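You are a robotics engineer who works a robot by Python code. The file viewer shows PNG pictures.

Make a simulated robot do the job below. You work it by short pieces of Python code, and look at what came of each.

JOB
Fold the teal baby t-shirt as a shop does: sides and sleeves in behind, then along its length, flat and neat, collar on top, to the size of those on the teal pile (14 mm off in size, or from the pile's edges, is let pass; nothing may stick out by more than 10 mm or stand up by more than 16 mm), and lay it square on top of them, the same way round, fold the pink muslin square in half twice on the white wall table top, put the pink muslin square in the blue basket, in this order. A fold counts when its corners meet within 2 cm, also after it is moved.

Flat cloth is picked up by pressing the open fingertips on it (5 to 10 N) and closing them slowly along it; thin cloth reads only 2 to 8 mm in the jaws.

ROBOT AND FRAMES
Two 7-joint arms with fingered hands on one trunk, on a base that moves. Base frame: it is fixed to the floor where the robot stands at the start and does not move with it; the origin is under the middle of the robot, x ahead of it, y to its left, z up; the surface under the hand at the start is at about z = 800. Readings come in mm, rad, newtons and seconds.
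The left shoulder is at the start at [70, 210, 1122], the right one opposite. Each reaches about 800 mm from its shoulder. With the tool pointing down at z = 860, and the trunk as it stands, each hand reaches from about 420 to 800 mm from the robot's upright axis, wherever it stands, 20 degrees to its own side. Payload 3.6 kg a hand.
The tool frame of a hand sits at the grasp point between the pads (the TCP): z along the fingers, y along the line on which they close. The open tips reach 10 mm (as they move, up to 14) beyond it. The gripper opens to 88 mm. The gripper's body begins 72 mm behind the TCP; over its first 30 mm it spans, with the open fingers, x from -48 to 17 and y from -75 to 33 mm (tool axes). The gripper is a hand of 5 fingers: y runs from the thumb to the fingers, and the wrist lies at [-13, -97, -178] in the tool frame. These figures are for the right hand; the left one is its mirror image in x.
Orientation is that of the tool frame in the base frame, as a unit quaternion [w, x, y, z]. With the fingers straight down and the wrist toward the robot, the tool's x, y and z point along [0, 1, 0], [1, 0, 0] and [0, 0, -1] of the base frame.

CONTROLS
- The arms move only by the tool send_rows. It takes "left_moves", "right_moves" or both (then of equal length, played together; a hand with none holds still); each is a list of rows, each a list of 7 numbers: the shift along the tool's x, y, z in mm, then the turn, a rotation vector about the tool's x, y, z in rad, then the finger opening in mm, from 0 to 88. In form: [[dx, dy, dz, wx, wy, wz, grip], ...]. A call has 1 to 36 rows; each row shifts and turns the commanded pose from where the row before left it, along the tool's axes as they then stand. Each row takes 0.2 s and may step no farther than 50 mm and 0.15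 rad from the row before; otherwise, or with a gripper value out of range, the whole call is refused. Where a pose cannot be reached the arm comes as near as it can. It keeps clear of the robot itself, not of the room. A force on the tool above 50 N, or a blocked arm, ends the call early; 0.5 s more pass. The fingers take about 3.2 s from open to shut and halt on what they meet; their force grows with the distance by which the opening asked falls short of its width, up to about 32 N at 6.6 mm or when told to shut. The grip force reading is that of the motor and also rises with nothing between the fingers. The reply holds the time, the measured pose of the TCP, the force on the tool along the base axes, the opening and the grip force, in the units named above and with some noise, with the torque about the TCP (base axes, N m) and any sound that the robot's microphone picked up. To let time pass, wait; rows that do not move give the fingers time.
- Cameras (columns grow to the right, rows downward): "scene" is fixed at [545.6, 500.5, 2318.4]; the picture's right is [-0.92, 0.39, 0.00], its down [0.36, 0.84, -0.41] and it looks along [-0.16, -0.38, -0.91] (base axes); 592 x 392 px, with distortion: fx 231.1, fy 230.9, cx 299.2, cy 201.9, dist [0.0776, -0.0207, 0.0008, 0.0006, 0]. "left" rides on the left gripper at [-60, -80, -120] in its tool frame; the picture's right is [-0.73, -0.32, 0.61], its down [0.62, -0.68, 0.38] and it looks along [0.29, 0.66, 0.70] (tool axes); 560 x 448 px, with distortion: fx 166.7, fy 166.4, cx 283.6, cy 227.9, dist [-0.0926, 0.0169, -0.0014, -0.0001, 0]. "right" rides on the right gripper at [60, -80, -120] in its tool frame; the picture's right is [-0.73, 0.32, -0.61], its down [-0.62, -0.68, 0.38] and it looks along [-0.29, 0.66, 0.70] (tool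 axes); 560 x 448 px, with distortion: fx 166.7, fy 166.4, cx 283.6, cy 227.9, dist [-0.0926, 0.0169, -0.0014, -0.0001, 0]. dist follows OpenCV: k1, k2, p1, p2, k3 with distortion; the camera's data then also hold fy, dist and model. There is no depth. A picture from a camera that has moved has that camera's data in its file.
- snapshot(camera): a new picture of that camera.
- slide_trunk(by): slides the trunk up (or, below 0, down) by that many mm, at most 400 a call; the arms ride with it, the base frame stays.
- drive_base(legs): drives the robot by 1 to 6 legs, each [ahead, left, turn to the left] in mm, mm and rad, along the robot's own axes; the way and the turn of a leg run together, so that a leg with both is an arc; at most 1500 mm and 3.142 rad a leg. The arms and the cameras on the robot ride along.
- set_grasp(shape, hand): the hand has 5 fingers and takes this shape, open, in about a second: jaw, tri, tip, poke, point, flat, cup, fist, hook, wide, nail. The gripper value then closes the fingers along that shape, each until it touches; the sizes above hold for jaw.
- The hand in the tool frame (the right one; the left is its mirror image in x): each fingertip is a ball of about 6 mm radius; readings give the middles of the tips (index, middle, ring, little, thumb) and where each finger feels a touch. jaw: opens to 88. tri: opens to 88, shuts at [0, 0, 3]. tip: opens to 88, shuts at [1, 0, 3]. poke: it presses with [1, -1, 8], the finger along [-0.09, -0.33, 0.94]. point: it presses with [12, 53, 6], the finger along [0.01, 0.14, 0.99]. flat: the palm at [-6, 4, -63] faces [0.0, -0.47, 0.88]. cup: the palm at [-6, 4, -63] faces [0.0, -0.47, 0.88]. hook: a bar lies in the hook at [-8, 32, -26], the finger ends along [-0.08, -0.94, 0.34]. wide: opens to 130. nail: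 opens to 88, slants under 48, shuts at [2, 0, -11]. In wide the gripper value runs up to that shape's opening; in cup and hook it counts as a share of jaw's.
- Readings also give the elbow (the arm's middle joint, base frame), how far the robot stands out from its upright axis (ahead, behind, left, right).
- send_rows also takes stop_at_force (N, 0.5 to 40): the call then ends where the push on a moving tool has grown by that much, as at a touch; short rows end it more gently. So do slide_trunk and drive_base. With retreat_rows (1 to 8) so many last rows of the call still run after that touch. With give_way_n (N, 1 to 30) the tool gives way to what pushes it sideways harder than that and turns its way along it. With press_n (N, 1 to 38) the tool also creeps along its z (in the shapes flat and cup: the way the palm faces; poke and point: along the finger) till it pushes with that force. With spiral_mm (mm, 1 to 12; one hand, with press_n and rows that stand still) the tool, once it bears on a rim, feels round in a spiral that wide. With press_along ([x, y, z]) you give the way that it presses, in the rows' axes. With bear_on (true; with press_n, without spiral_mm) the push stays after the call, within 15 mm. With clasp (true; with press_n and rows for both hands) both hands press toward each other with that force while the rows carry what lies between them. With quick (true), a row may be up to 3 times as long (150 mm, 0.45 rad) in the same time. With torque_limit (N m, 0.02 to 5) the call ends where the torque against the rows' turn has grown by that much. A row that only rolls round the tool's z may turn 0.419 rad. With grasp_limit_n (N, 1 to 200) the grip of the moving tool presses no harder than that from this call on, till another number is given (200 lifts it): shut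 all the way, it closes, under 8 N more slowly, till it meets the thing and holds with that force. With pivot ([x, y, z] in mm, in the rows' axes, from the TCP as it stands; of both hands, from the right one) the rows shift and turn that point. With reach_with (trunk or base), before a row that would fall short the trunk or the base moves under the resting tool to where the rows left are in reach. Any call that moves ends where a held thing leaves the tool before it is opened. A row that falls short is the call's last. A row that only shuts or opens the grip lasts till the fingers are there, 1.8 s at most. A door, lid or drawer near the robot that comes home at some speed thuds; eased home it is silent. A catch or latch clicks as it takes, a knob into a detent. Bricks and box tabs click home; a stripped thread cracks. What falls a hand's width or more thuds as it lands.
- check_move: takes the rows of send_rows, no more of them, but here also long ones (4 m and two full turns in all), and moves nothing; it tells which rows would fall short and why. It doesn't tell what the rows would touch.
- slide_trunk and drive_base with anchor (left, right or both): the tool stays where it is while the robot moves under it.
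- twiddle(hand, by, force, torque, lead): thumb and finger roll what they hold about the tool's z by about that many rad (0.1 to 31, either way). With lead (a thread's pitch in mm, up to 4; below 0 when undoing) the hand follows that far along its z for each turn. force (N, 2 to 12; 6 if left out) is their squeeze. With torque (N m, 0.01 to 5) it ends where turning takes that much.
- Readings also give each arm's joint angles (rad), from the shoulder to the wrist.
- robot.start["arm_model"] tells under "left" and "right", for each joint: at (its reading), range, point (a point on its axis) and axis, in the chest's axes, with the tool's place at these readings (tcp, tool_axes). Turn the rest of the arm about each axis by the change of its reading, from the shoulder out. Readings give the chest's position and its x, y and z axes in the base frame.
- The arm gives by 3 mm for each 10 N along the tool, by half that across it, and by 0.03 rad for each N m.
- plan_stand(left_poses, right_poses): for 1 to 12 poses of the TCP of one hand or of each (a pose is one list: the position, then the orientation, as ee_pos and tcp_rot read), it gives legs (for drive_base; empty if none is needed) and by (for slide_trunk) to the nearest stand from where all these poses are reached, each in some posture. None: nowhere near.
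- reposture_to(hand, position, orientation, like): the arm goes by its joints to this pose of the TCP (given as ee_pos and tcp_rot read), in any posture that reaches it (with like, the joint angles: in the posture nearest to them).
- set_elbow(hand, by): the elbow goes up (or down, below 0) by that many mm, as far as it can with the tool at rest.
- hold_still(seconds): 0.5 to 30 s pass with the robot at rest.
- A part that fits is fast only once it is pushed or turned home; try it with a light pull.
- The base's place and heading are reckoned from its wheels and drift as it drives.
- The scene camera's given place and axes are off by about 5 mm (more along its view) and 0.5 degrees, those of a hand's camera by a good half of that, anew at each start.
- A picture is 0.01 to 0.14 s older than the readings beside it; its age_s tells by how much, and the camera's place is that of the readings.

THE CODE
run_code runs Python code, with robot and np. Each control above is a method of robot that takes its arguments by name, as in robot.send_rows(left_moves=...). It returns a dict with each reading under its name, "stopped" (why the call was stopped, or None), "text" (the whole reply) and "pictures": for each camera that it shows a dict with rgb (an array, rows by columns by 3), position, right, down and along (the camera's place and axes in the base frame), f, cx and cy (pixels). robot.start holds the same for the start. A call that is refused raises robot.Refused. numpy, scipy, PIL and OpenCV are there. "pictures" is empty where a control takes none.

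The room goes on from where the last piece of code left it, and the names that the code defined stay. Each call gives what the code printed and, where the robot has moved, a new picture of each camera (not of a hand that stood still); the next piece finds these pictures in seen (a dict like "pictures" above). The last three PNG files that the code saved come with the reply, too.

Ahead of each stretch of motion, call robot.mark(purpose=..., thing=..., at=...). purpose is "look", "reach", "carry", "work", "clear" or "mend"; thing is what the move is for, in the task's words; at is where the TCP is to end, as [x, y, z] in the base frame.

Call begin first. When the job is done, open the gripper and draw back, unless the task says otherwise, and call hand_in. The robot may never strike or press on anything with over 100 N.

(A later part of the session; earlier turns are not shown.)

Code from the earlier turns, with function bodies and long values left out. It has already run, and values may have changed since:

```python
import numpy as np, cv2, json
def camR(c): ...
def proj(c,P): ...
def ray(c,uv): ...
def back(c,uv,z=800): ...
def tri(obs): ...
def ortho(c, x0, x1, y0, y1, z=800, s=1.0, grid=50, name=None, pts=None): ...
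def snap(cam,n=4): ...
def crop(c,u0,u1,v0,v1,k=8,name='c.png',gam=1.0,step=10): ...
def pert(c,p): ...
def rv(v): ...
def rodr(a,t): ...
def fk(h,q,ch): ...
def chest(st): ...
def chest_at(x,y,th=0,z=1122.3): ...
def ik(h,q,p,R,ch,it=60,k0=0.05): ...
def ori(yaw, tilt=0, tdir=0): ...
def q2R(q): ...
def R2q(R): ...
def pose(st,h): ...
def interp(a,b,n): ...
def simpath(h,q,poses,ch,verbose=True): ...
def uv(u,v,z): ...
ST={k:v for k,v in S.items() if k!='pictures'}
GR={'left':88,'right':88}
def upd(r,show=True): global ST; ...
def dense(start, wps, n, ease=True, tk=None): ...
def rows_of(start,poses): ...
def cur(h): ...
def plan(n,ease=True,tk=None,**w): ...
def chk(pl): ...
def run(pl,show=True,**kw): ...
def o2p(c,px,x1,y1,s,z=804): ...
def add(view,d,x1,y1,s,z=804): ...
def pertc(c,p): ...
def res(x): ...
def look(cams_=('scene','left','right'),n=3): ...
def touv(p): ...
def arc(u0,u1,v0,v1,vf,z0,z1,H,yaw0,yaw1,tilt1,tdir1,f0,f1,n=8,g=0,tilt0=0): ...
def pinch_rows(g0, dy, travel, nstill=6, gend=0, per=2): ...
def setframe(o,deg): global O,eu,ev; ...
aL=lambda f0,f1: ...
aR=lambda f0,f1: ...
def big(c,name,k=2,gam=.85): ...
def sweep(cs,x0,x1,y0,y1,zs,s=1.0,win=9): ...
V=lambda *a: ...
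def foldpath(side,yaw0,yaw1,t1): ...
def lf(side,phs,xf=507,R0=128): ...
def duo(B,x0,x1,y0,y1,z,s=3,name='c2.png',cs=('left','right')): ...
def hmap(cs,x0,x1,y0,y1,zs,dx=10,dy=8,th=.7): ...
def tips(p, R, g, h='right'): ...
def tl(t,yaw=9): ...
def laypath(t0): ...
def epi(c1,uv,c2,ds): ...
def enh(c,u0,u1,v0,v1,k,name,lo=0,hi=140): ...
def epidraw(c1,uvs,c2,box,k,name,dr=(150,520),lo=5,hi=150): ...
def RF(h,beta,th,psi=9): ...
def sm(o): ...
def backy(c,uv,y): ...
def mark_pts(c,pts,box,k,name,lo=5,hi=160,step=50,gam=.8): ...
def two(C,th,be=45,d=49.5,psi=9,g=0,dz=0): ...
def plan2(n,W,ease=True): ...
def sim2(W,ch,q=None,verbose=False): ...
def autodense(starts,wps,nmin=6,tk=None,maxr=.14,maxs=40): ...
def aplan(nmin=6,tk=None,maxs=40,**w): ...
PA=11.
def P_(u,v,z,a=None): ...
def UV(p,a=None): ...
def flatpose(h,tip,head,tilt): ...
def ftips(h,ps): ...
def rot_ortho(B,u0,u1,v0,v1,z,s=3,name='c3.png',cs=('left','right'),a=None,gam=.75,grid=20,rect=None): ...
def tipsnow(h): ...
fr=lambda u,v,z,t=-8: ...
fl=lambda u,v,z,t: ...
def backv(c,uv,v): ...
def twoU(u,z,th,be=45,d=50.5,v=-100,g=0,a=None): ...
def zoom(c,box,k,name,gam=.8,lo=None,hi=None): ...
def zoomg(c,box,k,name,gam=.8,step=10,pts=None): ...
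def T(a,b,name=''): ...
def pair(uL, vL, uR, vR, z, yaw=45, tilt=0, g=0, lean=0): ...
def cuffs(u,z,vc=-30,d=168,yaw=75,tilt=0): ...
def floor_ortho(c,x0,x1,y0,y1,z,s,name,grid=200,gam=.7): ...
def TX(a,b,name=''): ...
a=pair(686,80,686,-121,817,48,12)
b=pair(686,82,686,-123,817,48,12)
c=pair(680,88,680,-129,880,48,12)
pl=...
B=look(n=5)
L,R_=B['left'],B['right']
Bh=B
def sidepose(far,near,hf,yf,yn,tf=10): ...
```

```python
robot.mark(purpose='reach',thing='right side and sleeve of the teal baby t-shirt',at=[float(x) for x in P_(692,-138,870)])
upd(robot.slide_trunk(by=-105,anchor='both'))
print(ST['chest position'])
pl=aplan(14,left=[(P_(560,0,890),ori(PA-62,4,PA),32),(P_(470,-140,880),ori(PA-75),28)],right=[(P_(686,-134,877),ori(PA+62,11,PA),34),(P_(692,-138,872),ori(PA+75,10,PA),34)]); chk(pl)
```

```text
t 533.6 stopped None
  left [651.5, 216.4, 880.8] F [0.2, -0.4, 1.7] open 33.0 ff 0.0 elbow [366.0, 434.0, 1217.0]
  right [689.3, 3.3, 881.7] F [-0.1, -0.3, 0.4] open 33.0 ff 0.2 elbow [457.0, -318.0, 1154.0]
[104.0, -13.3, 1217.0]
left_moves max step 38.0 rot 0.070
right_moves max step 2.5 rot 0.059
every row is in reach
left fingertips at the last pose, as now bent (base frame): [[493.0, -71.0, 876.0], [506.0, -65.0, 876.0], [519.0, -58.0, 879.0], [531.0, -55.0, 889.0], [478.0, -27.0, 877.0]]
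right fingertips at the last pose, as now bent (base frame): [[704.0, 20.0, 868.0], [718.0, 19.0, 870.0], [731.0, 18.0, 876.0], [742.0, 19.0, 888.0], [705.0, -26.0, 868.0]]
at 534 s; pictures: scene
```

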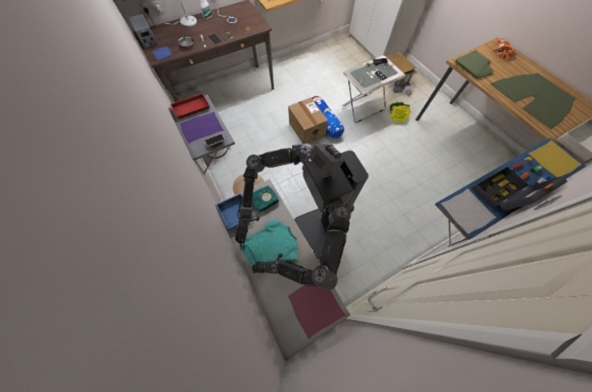

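```python
r=run(pl)
B=look(n=5); big(B['left'],'a.png',gam=.8); big(B['right'],'b.png',gam=.8); rot_ortho(B,360,760,-240,120,804,s=1.9,name='c3.png')
```

```text
t 537.8 stopped None
  left [488.1, -47.3, 879.6] F [0.3, -0.2, 1.1] open 29.6 ff 0.0 elbow [456.0, 305.0, 1193.0]
  right [706.4, -3.5, 871.3] F [-0.3, 0.6, 0.2] open 33.0 ff 0.1 elbow [461.0, -281.0, 1133.0]
  err left [ 0.   0.4 -0.4] deg 0.4
  err right [ 0.8 -0.1 -0.7] deg 0.2
at 538 s; pictures: scene, right, left, a.png, b.png, c3.png
```

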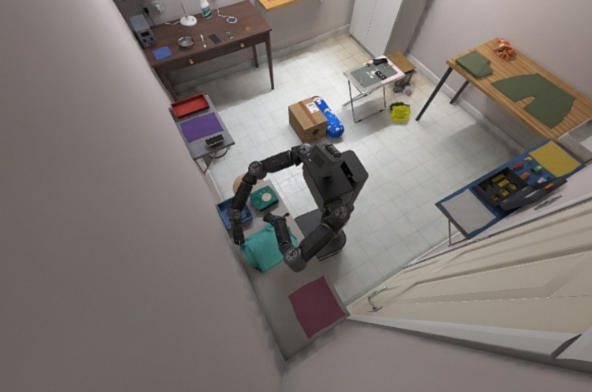

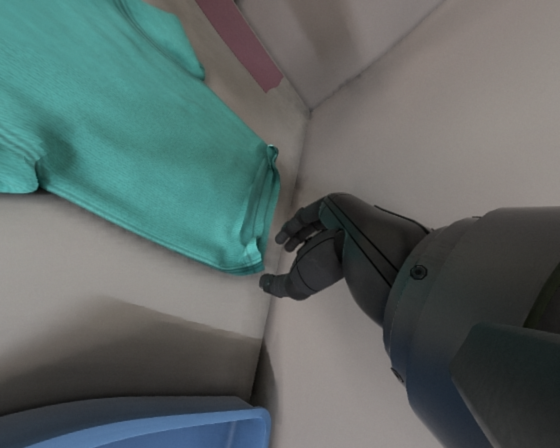

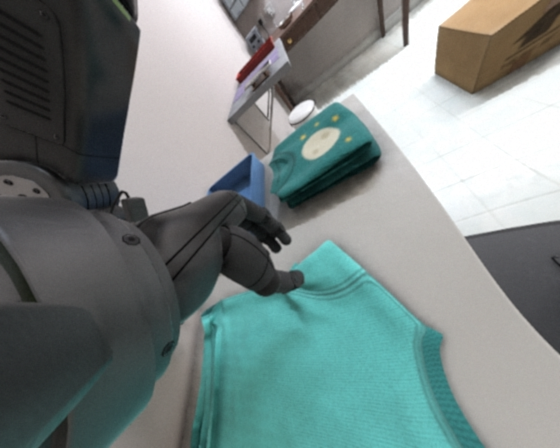

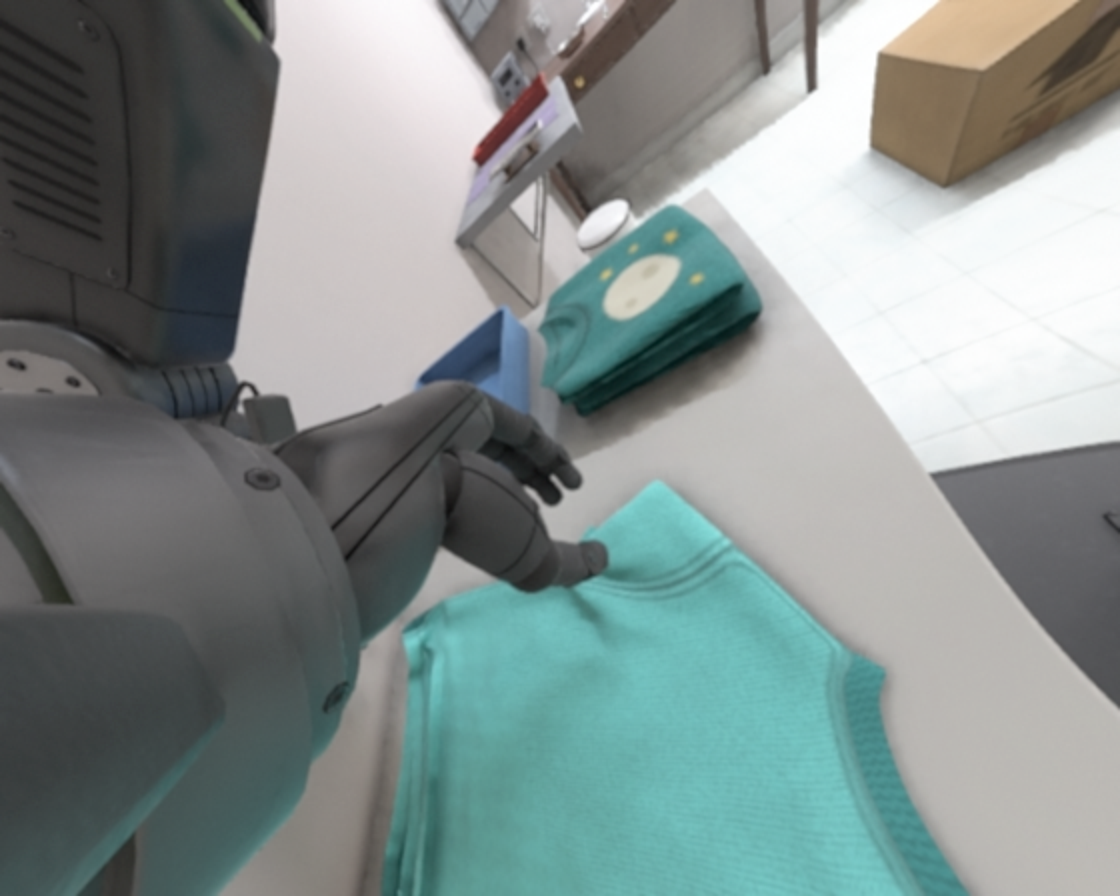

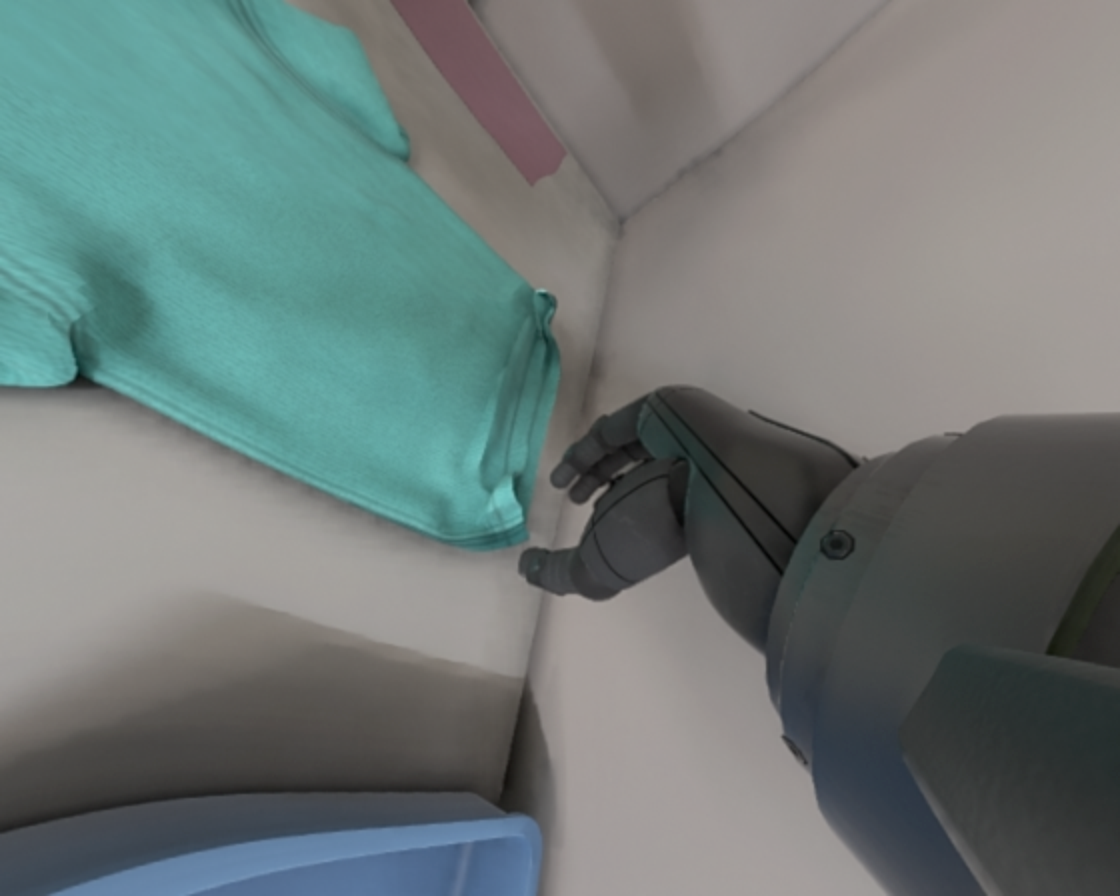

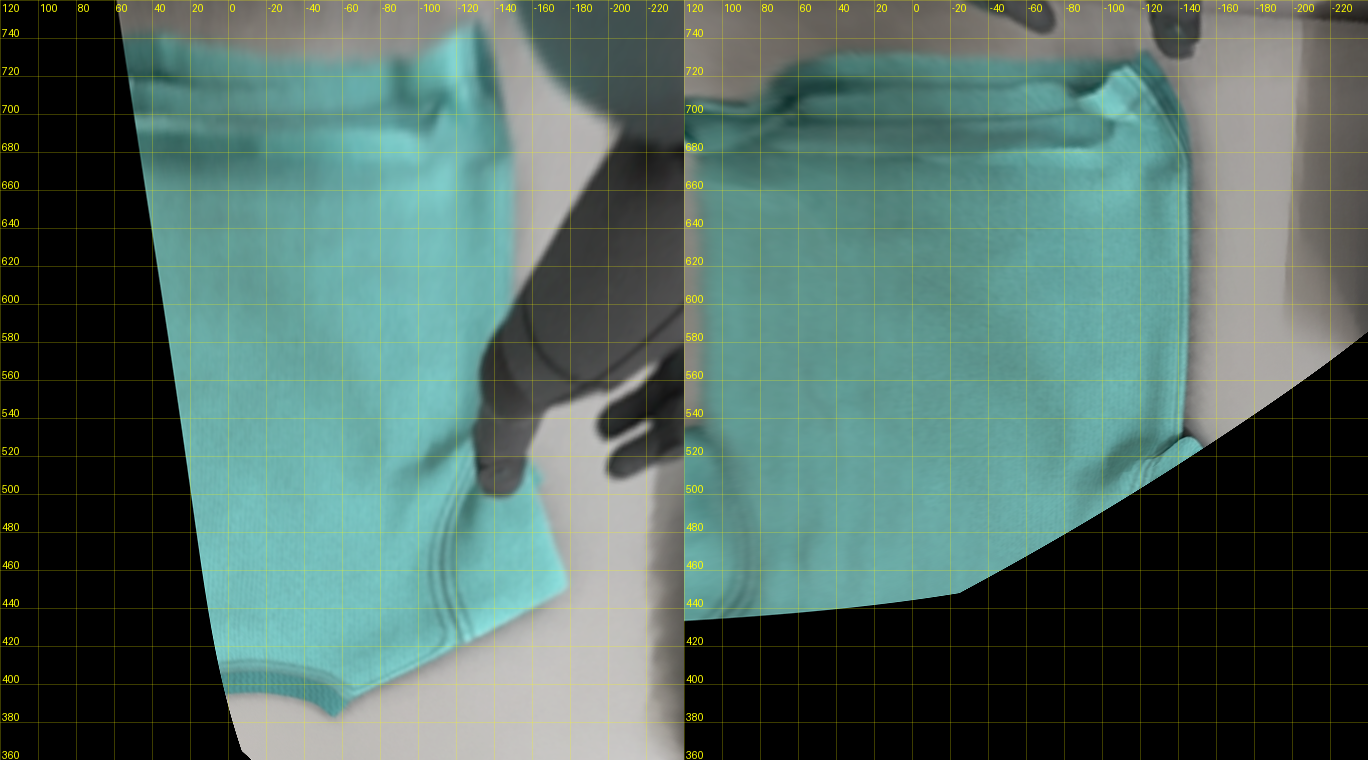

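```python
B1=B
def TT(obs,name=''):
    p,e=tri([(c,np.array(uv,float)) for c,uv in obs]); print(name,np.round(UV(p),0),[x.tolist() for x in e]); return p
TT([(Bh['left'],(328,143.5)),(Bh['right'],(264,268)),(B1['right'],(263.5,270)),(B1['left'],(201.5,316.5))],'R front corner')
TT([(Bh['left'],(336,139.5)),(Bh['right'],(259.5,265))],'R back corner')
TT([(Bh['left'],(334,264)),(Bh['right'],(213.5,134))],'L corner')
TT([(Bh['left'],(316,277)),(Bh['right'],(224,131))],'L seam top')
for c,uv,n in ((B1['left'],(442.5,334.5),'R neck tip'),(B1['left'],(329.5,240.5),'cuff top'),(B1['right'],(42,187),'R armpit'),(B1['right'],(204,80),'L armpit'),(B1['right'],(222,270),'R seam'),(Bh['left'],(400,311.5),'L seam'),(Bh['left'],(550,355),'L seam near')):
    print(n,np.round(UV(back(c,np.array([uv],float),803)[0]),1))
```

```text
R front corner [ 722. -128.  818.] [[0.3, 1.2], [0.1, 0.9], [0.4, -2.2], [-0.4, -1.6]]
R back corner [ 704. -124.  825.] [[-1.8, -0.3], [-2.4, 0.5]]
L corner [672.  79. 821.] [[-0.1, -0.0], [-0.1, -0.0]]
L seam top [691.  96. 823.] [[0.0, 0.0], [0.0, -0.0]]
R neck tip [382.2 -55.6 803. ]
cuff top [ 450. -177.  803.]
R armpit [ 530.2 -141.4  803. ]
L armpit [535.9 118.5 803. ]
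R seam [ 676.3 -145.5  803. ]
L seam [609.  111.4 803. ]
L seam near [541.2 113.4 803. ]
at 538 s; pictures: none, as the robot has not moved
```

```python
pl=aplan(7,left=[(P_(464,-152,845),ori(PA-75),28),(P_(463,-154,817),ori(PA-75),28)],right=[(P_(697,-140,845),ori(PA+78,10,PA),30),(P_(698,-140,816),ori(PA+78,10,PA),28)]); chk(pl)
robot.mark(purpose='reach',thing='right side and sleeve of the teal baby t-shirt',at=[float(x) for x in P_(698,-140,812)])
r=run(pl)
r=robot.send_rows(left_moves=pinch_rows(28,-1,14,nstill=6),right_moves=pinch_rows(28,1,14,nstill=6),press_n=5,grasp_limit_n=12); GR['left']=GR['right']=0; upd(r)
print(UV(cur('left')[0]),UV(cur('right')[0]))
B=look(n=3); big(B['left'],'a.png',gam=.8); big(B['right'],'b.png',gam=.8)
```

```text
left_moves max step 15.7 rot 0.002
right_moves max step 13.5 rot 0.019
every row is in reach
left fingertips at the last pose, as now bent (base frame): [[488.0, -83.0, 813.0], [501.0, -78.0, 814.0], [514.0, -72.0, 817.0], [525.0, -68.0, 827.0], [474.0, -44.0, 815.0]]
right fingertips at the last pose, as now bent (base frame): [[708.0, 19.0, 813.0], [722.0, 19.0, 814.0], [735.0, 18.0, 821.0], [746.0, 20.0, 833.0], [712.0, -27.0, 813.0]]
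t 539.6 stopped None
  left [483.5, -62.7, 816.5] F [-0.1, -0.3, 1.6] open 29.6 ff 0.0 elbow [454.0, 284.0, 1140.0]
  right [712.7, -4.3, 815.4] F [-0.6, 0.3, 0.2] open 28.2 ff 0.1 elbow [452.0, -243.0, 1095.0]
  err left [-0.4  0.1 -0.5] deg 0.3
  err right [ 0.8 -0.1 -0.6] deg 0.2
t 544.3 stopped None
  left [477.7, -50.4, 810.7] F [0.7, -1.3, 5.0] open 8.5 ff 11.5 elbow [448.0, 296.0, 1134.0]
  right [713.9, 10.1, 811.4] F [-1.2, -1.2, 6.1] open 8.2 ff 12.0 elbow [451.0, -222.0, 1091.0]
[ 459.3 -140.6  810.7] [ 702.7 -126.3  811.4]
at 544 s; pictures: scene, right, left, a.png, b.png
```

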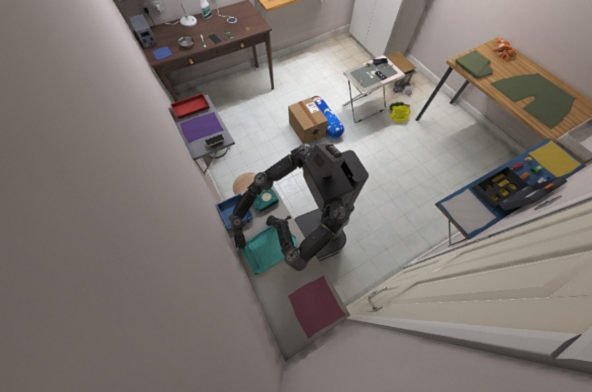

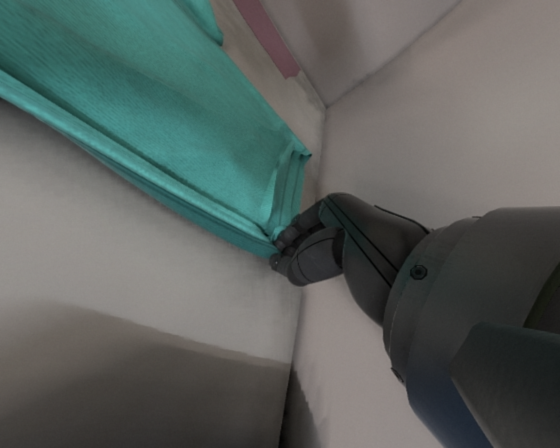

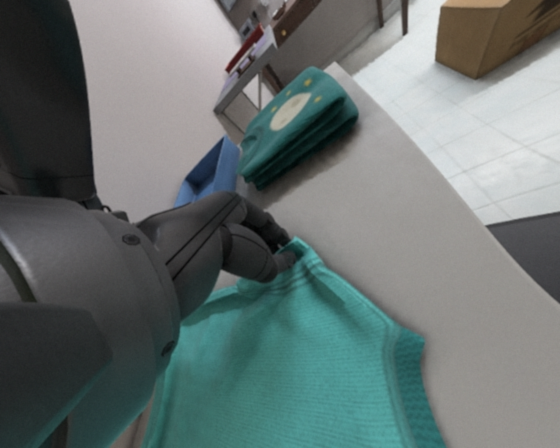

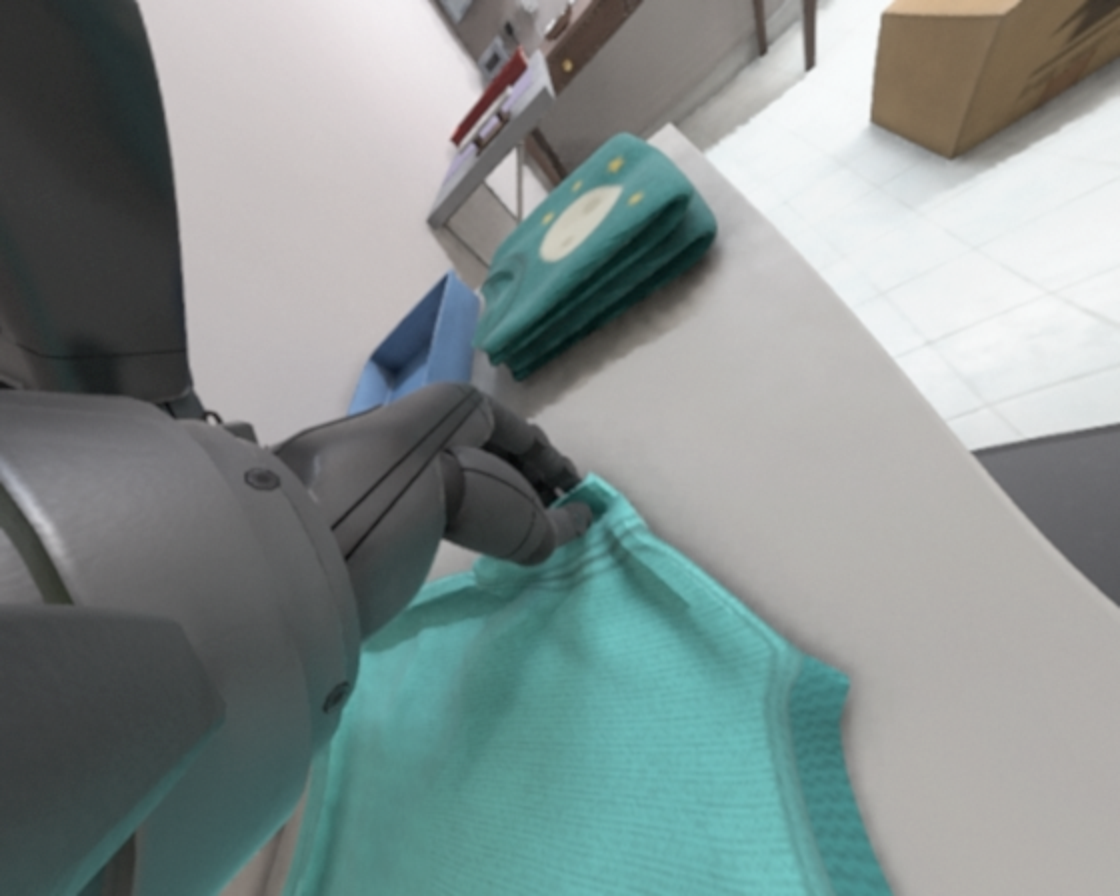

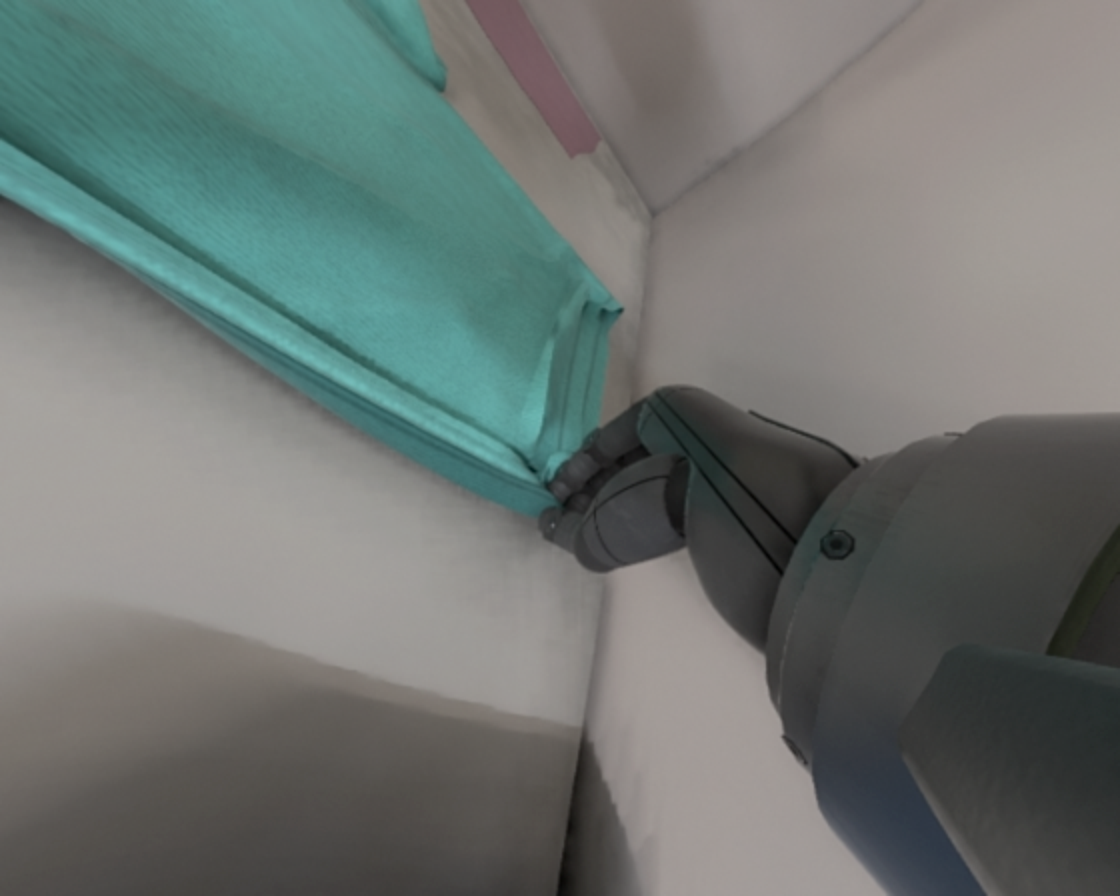

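```python
eu=P_(1,0,0)
def LN(deg,R): return rv(eu*np.radians(deg))@R   # +deg: tool z points to the left
WL=[(P_(459,-132,835),LN(-3,ori(PA-77)),0),(P_(459,-86,860),LN(-15,ori(PA-85)),0),(P_(459,-42,846),LN(-28,ori(PA-92)),0),(P_(459,-26,826),LN(-35,ori(PA-95)),0)]
WR=[(P_(702.5,-120,826),LN(-2,ori(PA+78,10,PA)),0),(P_(702.5,-92,841),LN(-10,ori(PA+78,10,PA)),0),(P_(702.5,-67,833),LN(-18,ori(PA+78,10,PA)),0),(P_(702.5,-57,821),LN(-22,ori(PA+78,10,PA)),0)]
pl=aplan(18,tk=[0,.6,1.7,2.7,3.3],left=WL,right=WR); chk(pl)
```

```text
left_moves max step 16.2 rot 0.080
right_moves max step 9.7 rot 0.044
every row is in reach
left fingertips at the last pose, as now bent (base frame): [[451.0, 51.0, 828.0], [465.0, 53.0, 829.0], [478.0, 59.0, 829.0], [490.0, 65.0, 839.0], [454.0, 63.0, 824.0]]
right fingertips at the last pose, as now bent (base frame): [[696.0, 86.0, 811.0], [709.0, 86.0, 816.0], [722.0, 84.0, 822.0], [733.0, 90.0, 834.0], [699.0, 76.0, 819.0]]
at 544 s; pictures: scene
```

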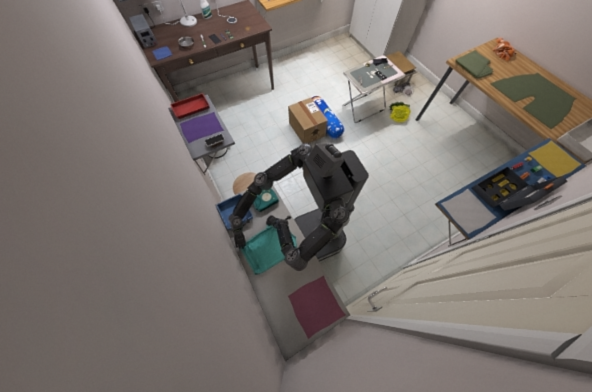

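```python
WR[-1]=(P_(702.5,-58,823),WR[-1][1],0)
pl=aplan(18,tk=[0,.6,1.7,2.7,3.3],left=WL,right=WR)
robot.mark(purpose='work',thing='right side and sleeve of the teal baby t-shirt',at=[float(x) for x in WR[-1][0]])
r=run(pl)
B=look(n=5); big(B['left'],'a.png',gam=.8); big(B['right'],'b.png',gam=.8); rot_ortho(B,360,760,-160,190,806,s=1.7,name='c3.png',cs=('left','right','scene'))
```

```text
t 549.2 stopped None
  left [454.5, 62.0, 825.0] F [0.9, -1.4, -0.7] open 8.5 ff 12.2 elbow [326.0, 436.0, 1106.0]
  right [700.2, 77.4, 821.1] F [-0.4, -0.4, 0.3] open 6.1 ff 12.4 elbow [443.0, -122.0, 1117.0]
  err left [-1.  -0.1 -1. ] deg 0.5
  err right [-0.5  0.3 -1.9] deg 0.3
at 549 s; pictures: scene, right, left, a.png, b.png, c3.png
```

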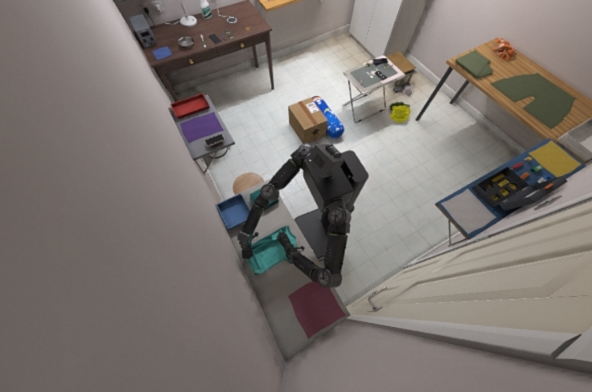

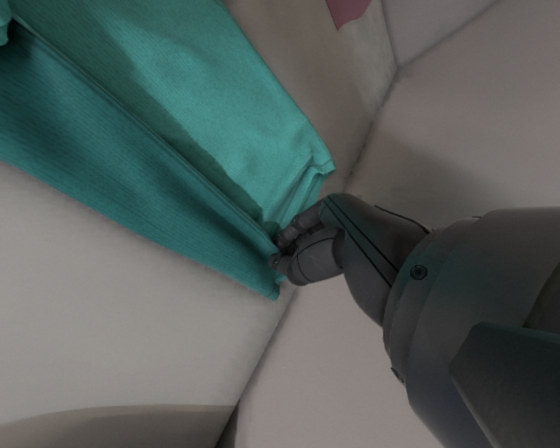

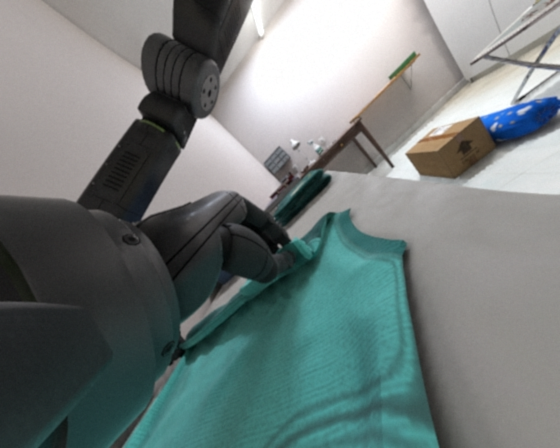

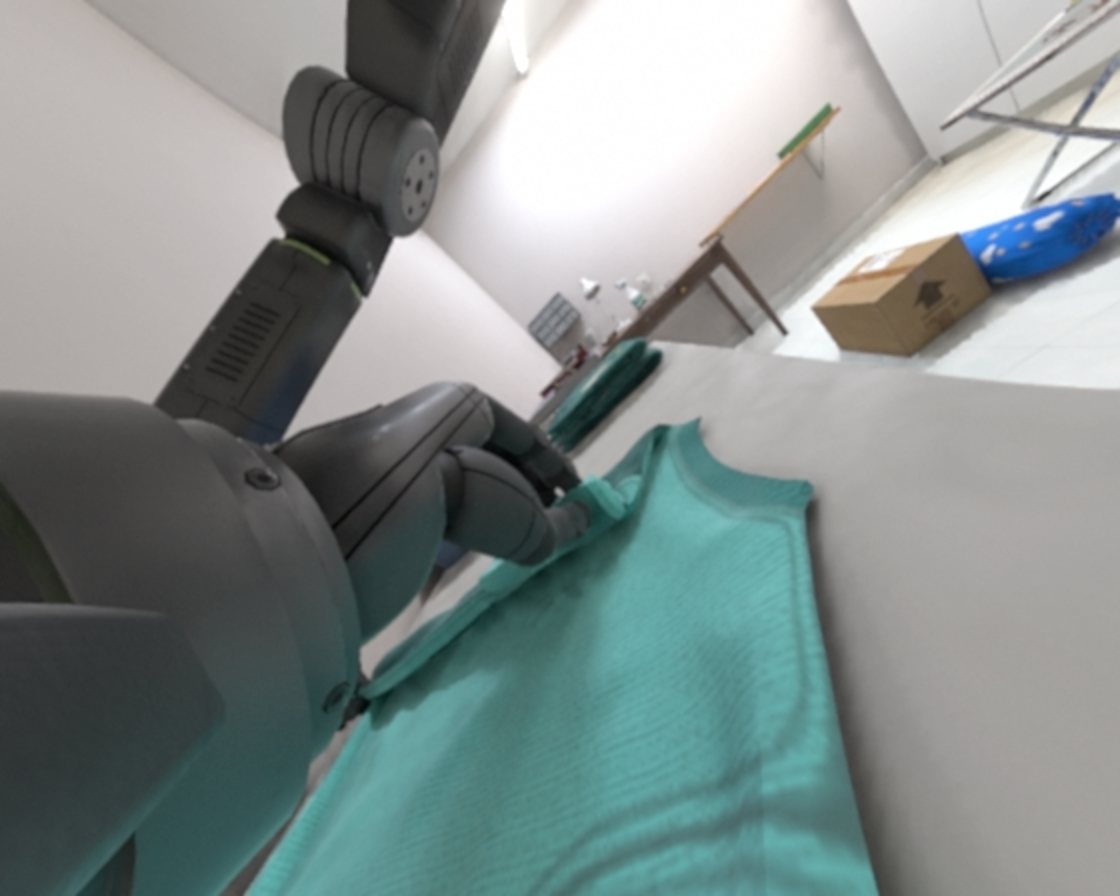

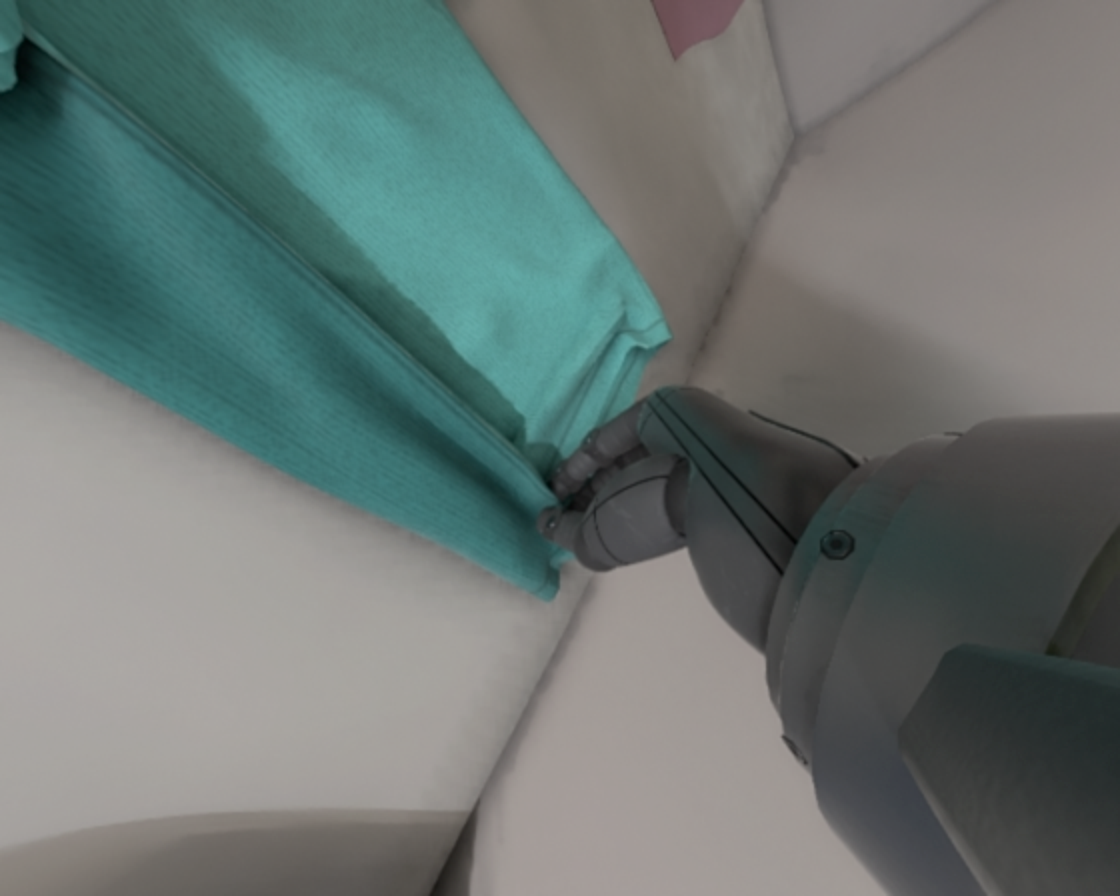

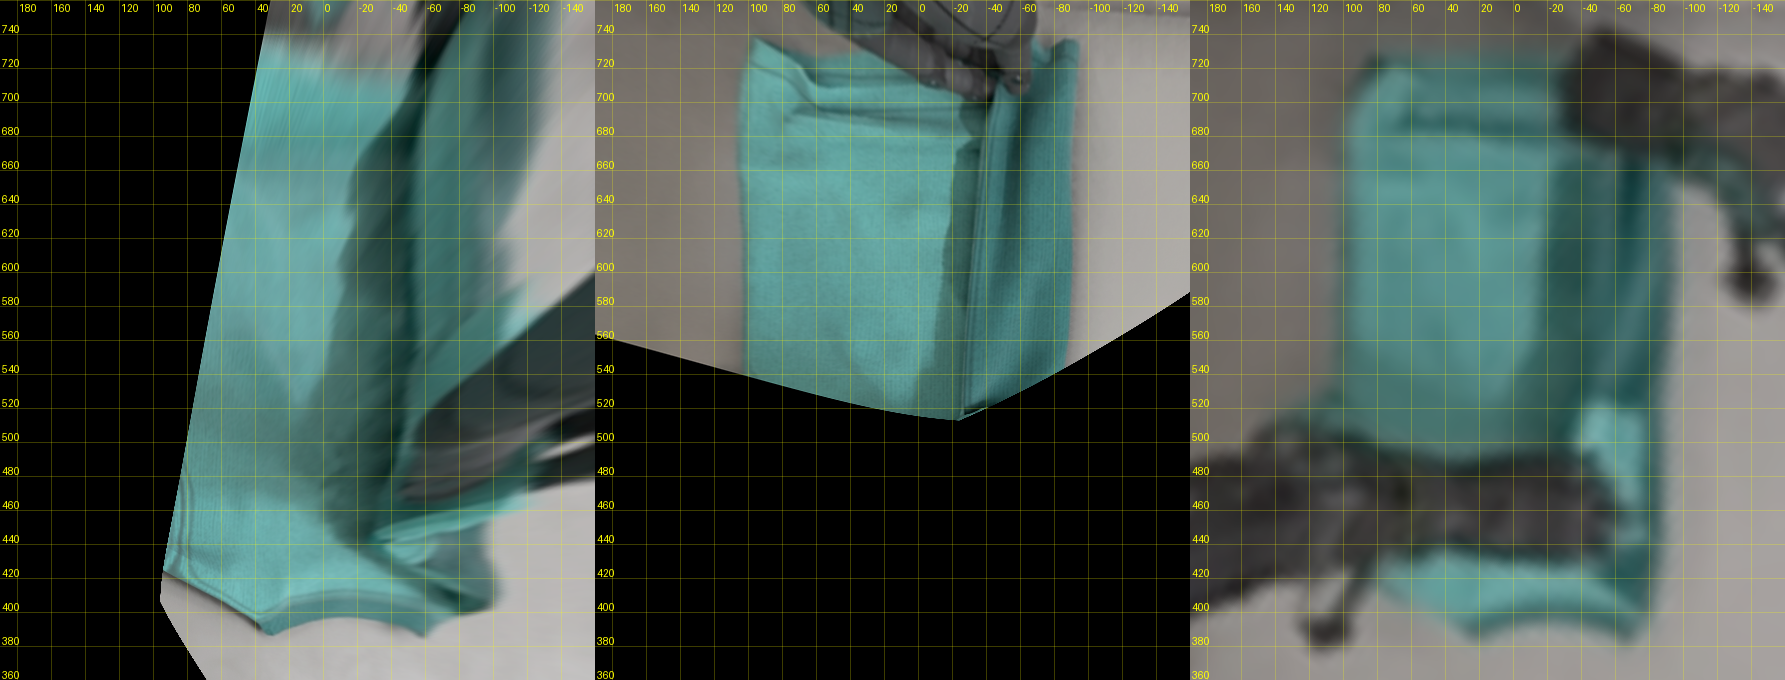

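```python
pL,RL,_=cur('left'); pR,RR,_=cur('right')
ev=P_(0,1,0)
WL=[(pL+V(0,0,2),RL,18),(pL+22*ev+V(0,0,16),RL,24),(P_(490,60,885),LN(-15,ori(PA-85)),28),(P_(600,120,895),ori(PA-75,8,PA),30)]
WR=[(pR+V(0,0,4),RR,18),(pR+8*ev+V(0,0,24),RR,24),(P_(670,-55,885),LN(-10,ori(PA+72,8,PA)),28),(P_(560,-50,895),ori(PA+62,3,PA),28)]
pl=aplan(20,tk=[0,1.2,2.1,3.3,4.8],left=WL,right=WR); chk(pl)
robot.mark(purpose='clear',thing='right side and sleeve of the teal baby t-shirt',at=[float(x) for x in WR[-1][0]])
r=run(pl)
B=look(n=5); big(B['left'],'a.png',gam=.8); big(B['right'],'b.png',gam=.8); rot_ortho(B,360,760,-130,200,806,s=1.7,name='c3.png',cs=('left','right','scene'))
```

```text
left_moves max step 32.4 rot 0.133
right_moves max step 20.3 rot 0.088
every row is in reach
left fingertips at the last pose, as now bent (base frame): [[567.0, 220.0, 891.0], [579.0, 227.0, 894.0], [590.0, 237.0, 897.0], [601.0, 241.0, 909.0], [564.0, 232.0, 894.0]]
right fingertips at the last pose, as now bent (base frame): [[558.0, 69.0, 892.0], [572.0, 63.0, 892.0], [582.0, 55.0, 896.0], [595.0, 53.0, 906.0], [558.0, 56.0, 895.0]]
t 554.7 stopped None
  left [566.9, 232.8, 893.5] F [-0.3, -0.3, 1.1] open 29.2 ff 0.0 elbow [325.0, 460.0, 1250.0]
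  right [558.8, 57.0, 894.9] F [0.0, -0.2, 0.5] open 27.2 ff 0.0 elbow [446.0, -318.0, 1117.0]
  err left [ 0.8  0.5 -1.5] deg 0.7
  err right [-0.5 -0.8 -0.1] deg 0.3
at 555 s; pictures: scene, right, left, a.png, b.png, c3.png
```

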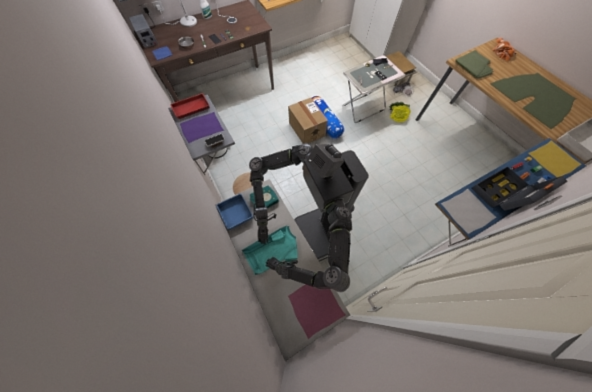

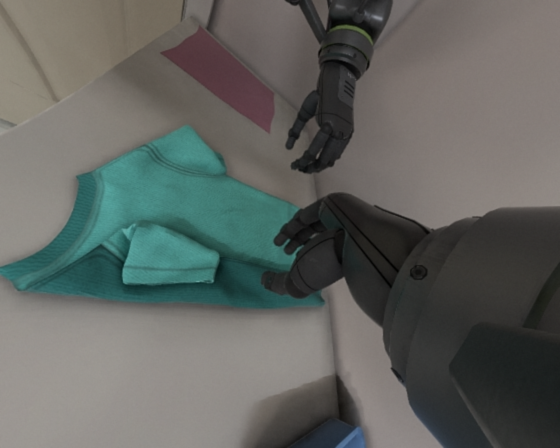

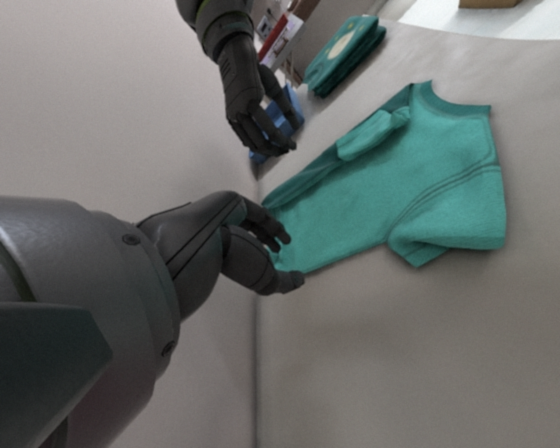

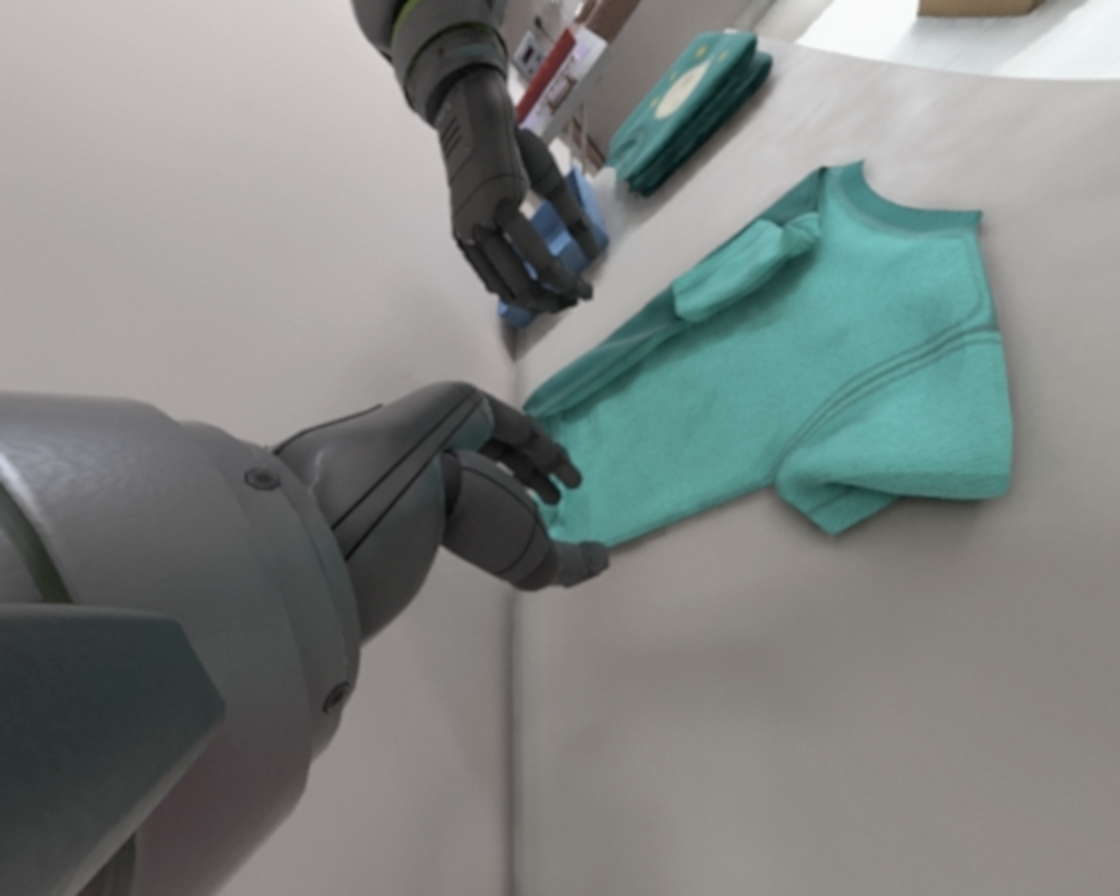

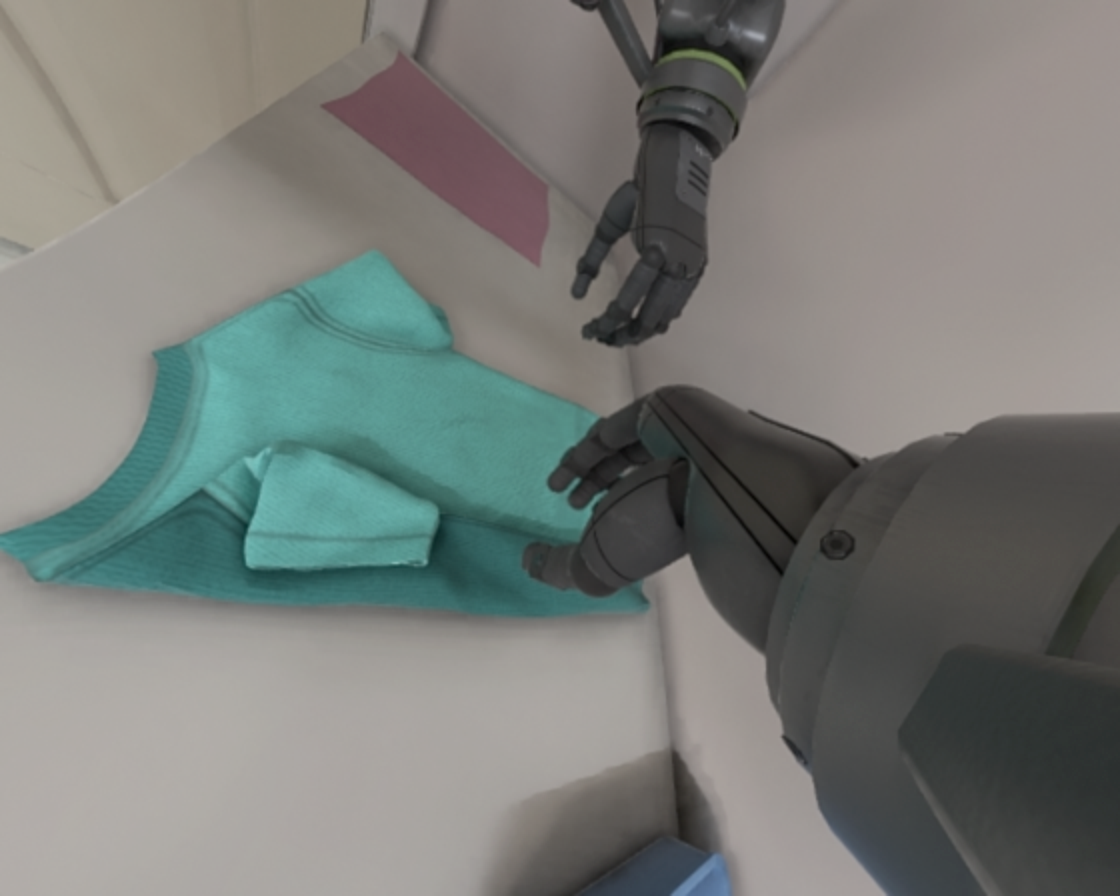

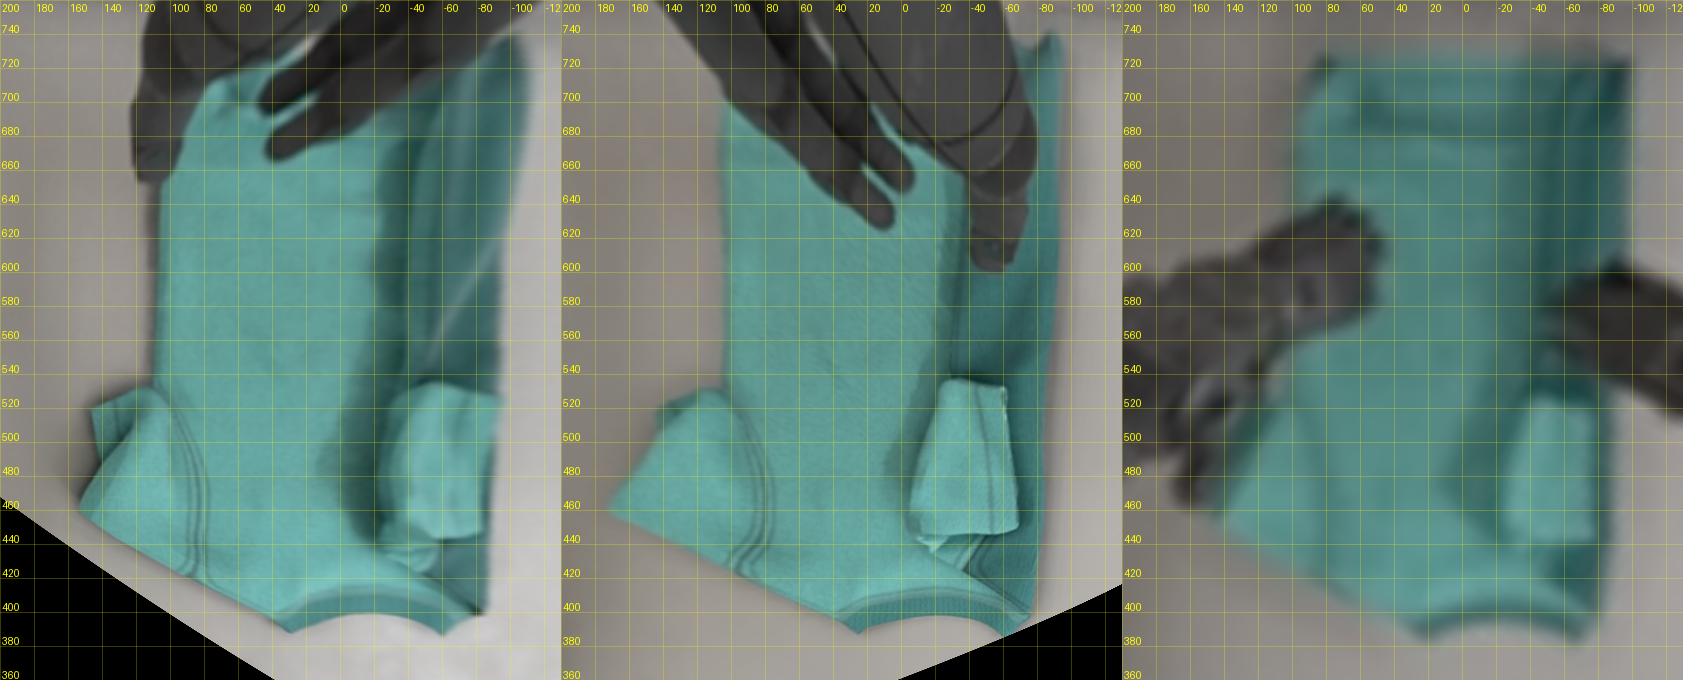

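```python
L,R_=B['left'],B['right']; B2=B
zoomg(L,(325,70,450,175),9,'a.png'); zoomg(R_,(90,205,235,315),8,'b.png')
```

```text
at 555 s; pictures: a.png, b.png
```

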